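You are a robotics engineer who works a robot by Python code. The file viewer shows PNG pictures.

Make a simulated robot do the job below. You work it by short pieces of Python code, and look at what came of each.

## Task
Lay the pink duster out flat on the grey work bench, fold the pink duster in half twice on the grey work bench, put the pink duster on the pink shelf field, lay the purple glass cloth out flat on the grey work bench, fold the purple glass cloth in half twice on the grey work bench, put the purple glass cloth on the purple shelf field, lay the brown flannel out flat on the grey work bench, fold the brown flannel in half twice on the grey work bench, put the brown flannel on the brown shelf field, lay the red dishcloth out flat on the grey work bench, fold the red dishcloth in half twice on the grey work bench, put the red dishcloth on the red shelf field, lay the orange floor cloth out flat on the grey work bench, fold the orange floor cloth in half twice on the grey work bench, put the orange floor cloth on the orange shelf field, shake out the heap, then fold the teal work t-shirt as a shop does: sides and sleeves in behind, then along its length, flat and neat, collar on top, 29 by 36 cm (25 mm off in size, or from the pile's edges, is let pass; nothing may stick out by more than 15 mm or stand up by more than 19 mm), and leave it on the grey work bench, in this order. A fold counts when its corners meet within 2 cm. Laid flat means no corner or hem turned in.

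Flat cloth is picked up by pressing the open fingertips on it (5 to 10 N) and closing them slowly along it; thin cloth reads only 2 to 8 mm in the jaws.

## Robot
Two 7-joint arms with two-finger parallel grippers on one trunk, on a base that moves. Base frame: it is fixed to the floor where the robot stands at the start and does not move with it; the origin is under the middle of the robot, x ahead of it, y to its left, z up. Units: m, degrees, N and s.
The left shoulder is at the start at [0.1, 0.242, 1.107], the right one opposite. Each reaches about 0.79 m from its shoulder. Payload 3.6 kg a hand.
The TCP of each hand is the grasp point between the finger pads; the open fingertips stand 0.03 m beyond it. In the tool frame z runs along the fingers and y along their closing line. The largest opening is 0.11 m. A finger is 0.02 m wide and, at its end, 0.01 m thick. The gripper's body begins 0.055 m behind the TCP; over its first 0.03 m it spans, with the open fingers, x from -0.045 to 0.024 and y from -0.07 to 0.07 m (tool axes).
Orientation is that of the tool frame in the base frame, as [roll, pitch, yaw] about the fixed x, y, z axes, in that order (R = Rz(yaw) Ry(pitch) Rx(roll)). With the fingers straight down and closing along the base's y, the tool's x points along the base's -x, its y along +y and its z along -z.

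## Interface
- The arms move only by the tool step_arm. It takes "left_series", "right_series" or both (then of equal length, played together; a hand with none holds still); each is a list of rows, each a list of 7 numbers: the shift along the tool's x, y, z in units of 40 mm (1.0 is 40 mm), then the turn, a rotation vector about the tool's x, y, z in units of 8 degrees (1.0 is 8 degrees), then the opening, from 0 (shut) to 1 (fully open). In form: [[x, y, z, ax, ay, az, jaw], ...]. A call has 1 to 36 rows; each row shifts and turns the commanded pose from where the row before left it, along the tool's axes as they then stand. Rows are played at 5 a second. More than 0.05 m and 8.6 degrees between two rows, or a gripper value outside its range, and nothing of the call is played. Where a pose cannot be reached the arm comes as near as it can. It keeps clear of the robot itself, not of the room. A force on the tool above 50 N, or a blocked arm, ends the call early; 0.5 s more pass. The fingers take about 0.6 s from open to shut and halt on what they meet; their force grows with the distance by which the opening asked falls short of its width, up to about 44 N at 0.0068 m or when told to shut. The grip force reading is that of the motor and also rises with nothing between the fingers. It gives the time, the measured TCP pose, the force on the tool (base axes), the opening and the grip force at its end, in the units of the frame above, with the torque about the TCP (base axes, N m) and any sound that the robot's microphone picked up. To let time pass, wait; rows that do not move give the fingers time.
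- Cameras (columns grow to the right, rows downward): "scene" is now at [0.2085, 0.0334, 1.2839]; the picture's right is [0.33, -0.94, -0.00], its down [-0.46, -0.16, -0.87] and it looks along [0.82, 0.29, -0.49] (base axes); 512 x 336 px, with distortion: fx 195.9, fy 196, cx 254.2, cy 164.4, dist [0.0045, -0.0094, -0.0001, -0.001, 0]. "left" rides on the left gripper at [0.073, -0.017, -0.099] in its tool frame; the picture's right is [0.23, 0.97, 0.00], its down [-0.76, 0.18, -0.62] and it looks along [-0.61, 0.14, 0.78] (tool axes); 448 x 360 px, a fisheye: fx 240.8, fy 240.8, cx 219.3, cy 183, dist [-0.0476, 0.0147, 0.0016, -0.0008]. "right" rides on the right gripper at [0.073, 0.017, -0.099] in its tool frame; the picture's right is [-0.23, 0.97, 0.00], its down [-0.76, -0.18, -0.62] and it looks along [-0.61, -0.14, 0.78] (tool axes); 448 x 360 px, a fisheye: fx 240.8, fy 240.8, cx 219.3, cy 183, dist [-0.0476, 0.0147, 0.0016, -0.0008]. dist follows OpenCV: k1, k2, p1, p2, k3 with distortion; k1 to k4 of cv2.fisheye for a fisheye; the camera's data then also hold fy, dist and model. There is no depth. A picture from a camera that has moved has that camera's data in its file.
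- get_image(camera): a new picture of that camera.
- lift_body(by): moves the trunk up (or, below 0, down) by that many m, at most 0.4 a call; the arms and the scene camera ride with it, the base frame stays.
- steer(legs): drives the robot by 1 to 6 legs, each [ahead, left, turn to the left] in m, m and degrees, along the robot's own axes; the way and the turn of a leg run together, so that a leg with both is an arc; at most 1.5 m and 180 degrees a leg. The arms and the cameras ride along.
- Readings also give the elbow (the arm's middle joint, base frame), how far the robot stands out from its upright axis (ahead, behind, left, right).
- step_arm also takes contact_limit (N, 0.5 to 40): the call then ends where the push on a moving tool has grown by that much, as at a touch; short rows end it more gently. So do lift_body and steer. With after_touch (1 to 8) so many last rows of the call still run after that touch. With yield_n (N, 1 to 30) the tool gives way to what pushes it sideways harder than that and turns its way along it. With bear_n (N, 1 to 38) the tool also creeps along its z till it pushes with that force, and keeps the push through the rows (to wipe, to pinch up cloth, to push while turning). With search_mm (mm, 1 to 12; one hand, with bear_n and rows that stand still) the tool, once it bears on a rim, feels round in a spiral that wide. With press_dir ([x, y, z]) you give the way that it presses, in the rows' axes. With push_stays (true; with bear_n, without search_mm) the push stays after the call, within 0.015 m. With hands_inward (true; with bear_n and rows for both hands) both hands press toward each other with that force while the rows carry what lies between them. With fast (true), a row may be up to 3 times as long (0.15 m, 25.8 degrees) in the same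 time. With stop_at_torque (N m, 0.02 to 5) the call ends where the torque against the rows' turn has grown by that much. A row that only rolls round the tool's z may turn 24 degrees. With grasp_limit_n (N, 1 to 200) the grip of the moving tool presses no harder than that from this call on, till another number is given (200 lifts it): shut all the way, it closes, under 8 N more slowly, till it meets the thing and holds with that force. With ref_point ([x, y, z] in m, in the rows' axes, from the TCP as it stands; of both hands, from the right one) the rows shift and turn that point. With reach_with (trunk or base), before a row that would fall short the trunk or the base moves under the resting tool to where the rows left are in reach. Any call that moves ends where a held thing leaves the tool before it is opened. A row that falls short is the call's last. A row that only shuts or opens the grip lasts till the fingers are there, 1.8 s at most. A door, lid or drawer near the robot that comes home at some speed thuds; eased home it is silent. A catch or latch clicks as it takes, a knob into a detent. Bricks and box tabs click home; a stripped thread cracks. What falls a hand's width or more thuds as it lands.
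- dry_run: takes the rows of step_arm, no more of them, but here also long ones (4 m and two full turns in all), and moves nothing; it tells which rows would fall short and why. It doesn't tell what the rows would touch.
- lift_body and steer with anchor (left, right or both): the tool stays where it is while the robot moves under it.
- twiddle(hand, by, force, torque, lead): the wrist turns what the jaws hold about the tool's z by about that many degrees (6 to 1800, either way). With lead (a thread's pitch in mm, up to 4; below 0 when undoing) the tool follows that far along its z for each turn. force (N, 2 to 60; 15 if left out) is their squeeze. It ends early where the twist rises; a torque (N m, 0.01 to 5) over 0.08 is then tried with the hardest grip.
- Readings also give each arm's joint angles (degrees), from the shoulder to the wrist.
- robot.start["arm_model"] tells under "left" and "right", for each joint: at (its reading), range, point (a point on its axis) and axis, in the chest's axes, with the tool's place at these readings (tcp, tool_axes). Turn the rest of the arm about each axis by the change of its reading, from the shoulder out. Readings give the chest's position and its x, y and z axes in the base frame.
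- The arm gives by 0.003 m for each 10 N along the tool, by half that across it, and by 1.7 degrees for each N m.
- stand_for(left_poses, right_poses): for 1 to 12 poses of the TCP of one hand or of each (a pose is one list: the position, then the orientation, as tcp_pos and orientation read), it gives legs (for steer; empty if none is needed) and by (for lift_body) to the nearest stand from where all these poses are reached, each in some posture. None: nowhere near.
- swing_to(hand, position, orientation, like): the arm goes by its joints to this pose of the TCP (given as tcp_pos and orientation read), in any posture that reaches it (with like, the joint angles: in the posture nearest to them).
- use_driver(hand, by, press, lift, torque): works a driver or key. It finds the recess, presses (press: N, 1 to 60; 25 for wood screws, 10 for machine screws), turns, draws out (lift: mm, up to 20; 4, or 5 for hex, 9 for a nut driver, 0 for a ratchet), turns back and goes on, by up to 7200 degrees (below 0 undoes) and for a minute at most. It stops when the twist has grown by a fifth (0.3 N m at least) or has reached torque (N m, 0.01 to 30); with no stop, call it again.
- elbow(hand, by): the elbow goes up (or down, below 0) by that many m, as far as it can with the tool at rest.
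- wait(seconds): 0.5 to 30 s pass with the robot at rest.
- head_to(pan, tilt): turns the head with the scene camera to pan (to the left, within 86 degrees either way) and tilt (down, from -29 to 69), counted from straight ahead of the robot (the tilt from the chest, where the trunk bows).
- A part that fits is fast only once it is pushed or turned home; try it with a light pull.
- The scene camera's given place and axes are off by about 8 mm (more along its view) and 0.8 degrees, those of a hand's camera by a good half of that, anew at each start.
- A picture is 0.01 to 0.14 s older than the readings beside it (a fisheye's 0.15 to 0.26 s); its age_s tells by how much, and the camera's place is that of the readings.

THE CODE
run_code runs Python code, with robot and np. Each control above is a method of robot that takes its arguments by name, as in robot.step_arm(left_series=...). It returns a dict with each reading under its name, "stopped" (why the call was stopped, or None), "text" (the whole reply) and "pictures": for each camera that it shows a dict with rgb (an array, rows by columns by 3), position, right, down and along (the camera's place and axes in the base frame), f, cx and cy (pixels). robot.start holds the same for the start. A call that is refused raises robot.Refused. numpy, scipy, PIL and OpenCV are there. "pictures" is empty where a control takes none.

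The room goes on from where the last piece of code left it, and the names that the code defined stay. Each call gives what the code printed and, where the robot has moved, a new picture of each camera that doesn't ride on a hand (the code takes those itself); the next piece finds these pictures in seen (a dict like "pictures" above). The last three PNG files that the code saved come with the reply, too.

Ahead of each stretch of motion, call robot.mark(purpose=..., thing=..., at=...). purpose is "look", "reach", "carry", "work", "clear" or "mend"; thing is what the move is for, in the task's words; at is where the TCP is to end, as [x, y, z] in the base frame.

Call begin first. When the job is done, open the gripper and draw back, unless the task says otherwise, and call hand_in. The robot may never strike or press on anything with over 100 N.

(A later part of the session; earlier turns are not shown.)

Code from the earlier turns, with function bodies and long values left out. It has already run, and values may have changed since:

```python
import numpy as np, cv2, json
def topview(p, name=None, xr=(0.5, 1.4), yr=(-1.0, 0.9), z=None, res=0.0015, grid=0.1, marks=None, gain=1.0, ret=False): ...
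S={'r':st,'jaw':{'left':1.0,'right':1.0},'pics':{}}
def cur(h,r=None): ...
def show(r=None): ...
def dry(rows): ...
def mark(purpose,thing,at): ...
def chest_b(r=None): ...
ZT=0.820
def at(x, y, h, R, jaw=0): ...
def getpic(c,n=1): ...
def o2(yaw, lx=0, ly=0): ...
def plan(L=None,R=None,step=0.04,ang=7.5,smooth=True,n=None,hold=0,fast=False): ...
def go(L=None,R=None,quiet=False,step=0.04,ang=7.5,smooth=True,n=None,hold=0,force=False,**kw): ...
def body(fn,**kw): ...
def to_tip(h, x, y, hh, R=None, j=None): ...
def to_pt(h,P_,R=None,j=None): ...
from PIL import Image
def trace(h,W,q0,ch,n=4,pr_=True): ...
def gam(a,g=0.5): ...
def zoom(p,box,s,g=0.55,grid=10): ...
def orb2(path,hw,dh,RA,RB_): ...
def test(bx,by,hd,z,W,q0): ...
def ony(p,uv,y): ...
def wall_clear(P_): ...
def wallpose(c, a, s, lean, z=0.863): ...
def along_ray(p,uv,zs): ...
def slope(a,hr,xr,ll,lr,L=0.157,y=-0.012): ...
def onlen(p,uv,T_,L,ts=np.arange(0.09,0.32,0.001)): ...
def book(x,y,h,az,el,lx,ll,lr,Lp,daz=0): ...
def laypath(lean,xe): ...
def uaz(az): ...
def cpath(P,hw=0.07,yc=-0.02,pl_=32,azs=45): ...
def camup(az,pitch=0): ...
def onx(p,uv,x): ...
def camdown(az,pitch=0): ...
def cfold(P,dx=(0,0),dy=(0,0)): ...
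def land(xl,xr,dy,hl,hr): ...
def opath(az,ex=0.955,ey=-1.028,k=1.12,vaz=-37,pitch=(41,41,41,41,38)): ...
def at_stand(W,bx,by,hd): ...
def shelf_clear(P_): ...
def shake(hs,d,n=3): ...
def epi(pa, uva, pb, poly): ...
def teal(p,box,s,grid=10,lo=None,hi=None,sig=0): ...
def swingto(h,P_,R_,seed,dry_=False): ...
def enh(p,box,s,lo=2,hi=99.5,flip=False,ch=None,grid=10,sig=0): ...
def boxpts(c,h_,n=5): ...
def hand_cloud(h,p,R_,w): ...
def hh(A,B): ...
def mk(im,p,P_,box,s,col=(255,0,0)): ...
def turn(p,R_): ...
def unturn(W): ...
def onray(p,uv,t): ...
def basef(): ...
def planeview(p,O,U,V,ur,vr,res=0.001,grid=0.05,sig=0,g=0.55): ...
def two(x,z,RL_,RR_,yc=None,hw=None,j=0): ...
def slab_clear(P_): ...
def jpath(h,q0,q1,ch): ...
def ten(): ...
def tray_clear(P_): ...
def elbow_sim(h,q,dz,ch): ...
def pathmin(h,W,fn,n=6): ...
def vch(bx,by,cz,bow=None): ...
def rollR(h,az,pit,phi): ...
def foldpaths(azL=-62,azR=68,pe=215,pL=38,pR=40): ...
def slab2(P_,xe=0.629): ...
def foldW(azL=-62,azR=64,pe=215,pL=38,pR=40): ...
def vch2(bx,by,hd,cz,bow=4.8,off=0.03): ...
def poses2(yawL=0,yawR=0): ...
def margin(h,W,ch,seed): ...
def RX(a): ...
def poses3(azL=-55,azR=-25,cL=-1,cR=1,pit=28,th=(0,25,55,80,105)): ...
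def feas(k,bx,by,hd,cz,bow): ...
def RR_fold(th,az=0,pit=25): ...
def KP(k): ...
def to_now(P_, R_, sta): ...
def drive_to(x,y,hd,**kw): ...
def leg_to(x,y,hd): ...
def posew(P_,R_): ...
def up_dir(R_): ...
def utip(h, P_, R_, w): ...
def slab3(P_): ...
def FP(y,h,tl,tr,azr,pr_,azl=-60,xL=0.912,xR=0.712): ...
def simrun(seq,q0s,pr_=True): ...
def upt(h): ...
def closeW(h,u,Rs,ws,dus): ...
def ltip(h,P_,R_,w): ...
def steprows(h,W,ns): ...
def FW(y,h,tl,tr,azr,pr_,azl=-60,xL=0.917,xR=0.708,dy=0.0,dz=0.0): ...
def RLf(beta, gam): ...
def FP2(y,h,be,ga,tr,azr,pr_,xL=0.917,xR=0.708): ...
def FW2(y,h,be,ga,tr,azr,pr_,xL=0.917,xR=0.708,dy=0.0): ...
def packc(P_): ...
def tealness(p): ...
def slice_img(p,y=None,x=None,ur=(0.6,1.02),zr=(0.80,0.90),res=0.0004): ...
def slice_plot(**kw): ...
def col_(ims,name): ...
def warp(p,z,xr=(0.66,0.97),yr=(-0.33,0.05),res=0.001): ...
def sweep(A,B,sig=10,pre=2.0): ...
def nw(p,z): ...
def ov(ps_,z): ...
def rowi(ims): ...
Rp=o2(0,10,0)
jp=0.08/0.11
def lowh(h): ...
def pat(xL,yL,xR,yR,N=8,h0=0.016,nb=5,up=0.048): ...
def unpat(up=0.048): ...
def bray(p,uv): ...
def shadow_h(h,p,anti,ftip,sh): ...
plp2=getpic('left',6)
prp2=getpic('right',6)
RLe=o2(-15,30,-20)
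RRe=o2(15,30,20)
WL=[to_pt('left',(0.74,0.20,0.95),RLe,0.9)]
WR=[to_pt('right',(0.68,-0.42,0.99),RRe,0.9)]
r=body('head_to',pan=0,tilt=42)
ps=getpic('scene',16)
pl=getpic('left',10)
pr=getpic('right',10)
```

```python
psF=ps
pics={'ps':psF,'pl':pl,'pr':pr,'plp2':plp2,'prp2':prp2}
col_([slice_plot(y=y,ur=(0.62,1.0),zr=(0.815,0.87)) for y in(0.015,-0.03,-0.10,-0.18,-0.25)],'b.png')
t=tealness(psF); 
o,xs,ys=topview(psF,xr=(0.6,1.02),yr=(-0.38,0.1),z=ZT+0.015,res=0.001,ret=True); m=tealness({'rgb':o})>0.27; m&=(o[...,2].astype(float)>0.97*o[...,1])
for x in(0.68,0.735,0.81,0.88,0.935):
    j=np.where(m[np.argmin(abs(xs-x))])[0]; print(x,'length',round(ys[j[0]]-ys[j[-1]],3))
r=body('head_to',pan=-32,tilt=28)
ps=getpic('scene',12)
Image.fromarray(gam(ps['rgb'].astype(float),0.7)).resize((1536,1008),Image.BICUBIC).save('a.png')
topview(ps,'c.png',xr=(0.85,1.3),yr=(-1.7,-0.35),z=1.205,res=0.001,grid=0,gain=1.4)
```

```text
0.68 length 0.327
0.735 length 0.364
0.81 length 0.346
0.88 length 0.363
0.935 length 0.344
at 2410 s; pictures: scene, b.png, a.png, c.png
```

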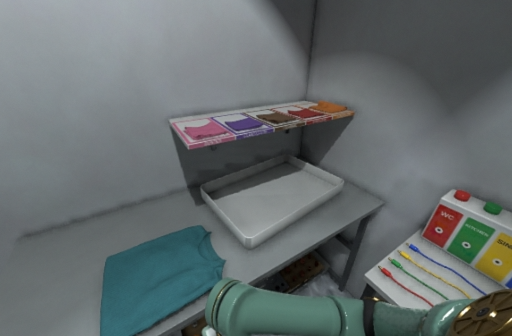

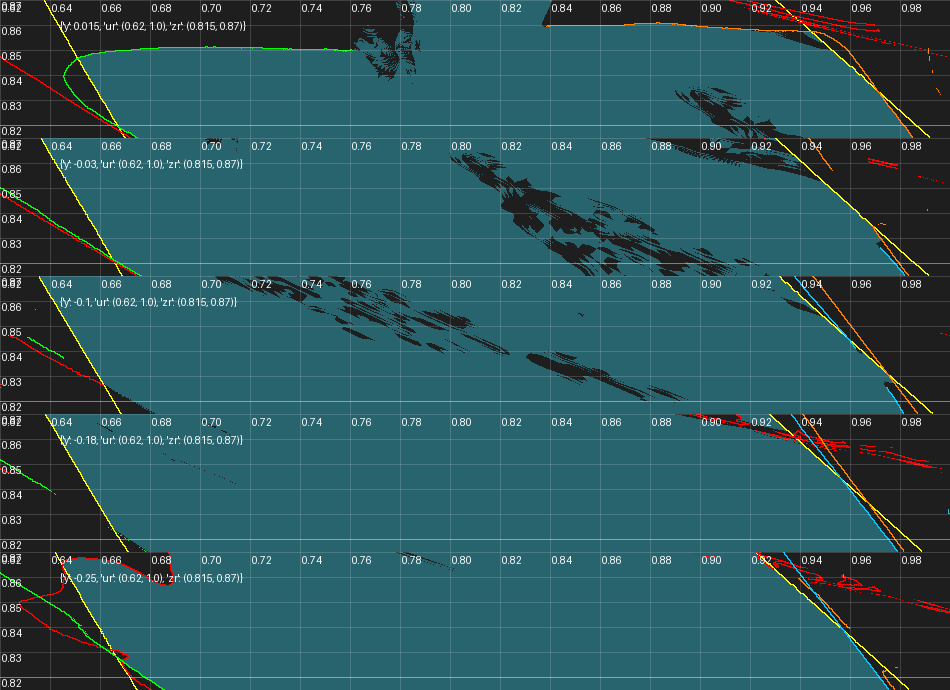

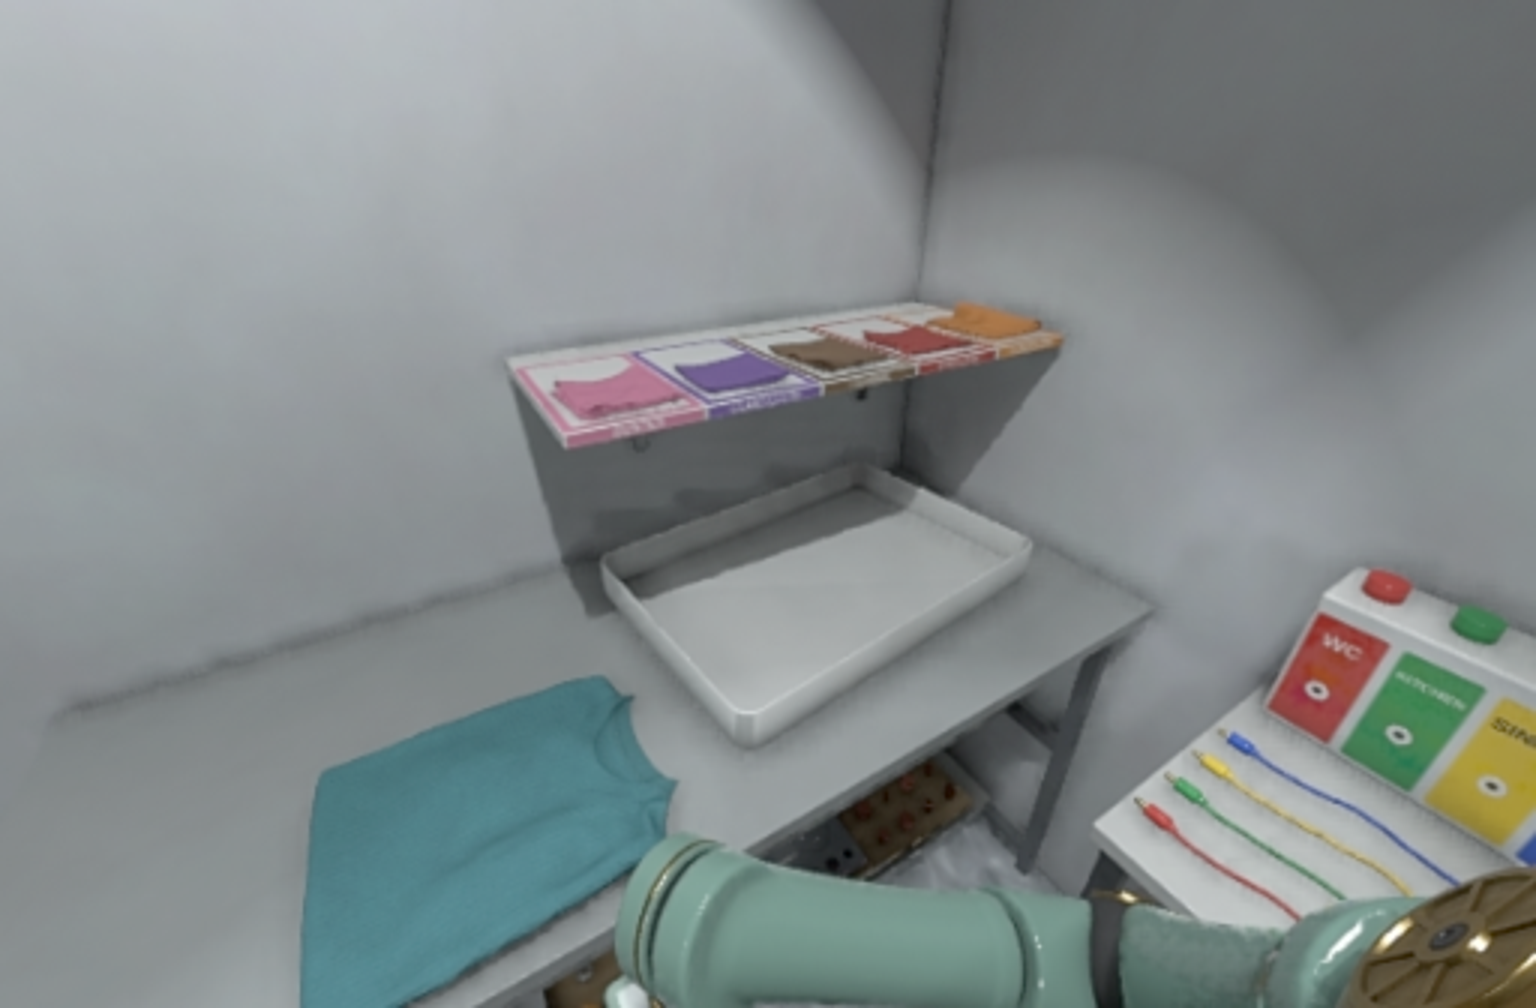

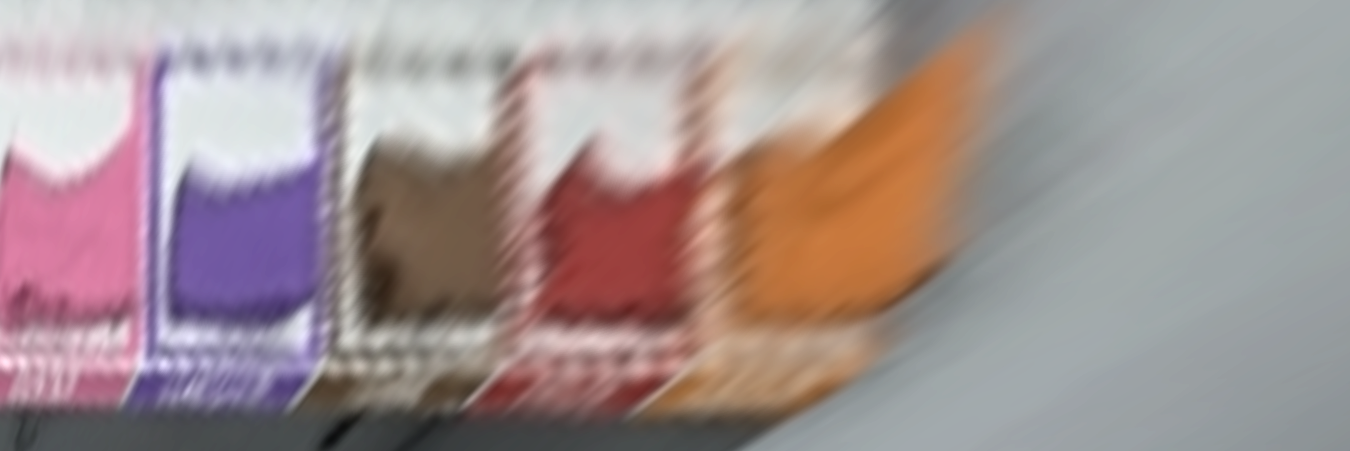

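Request:
hand_in()

```text
Handed in.
```

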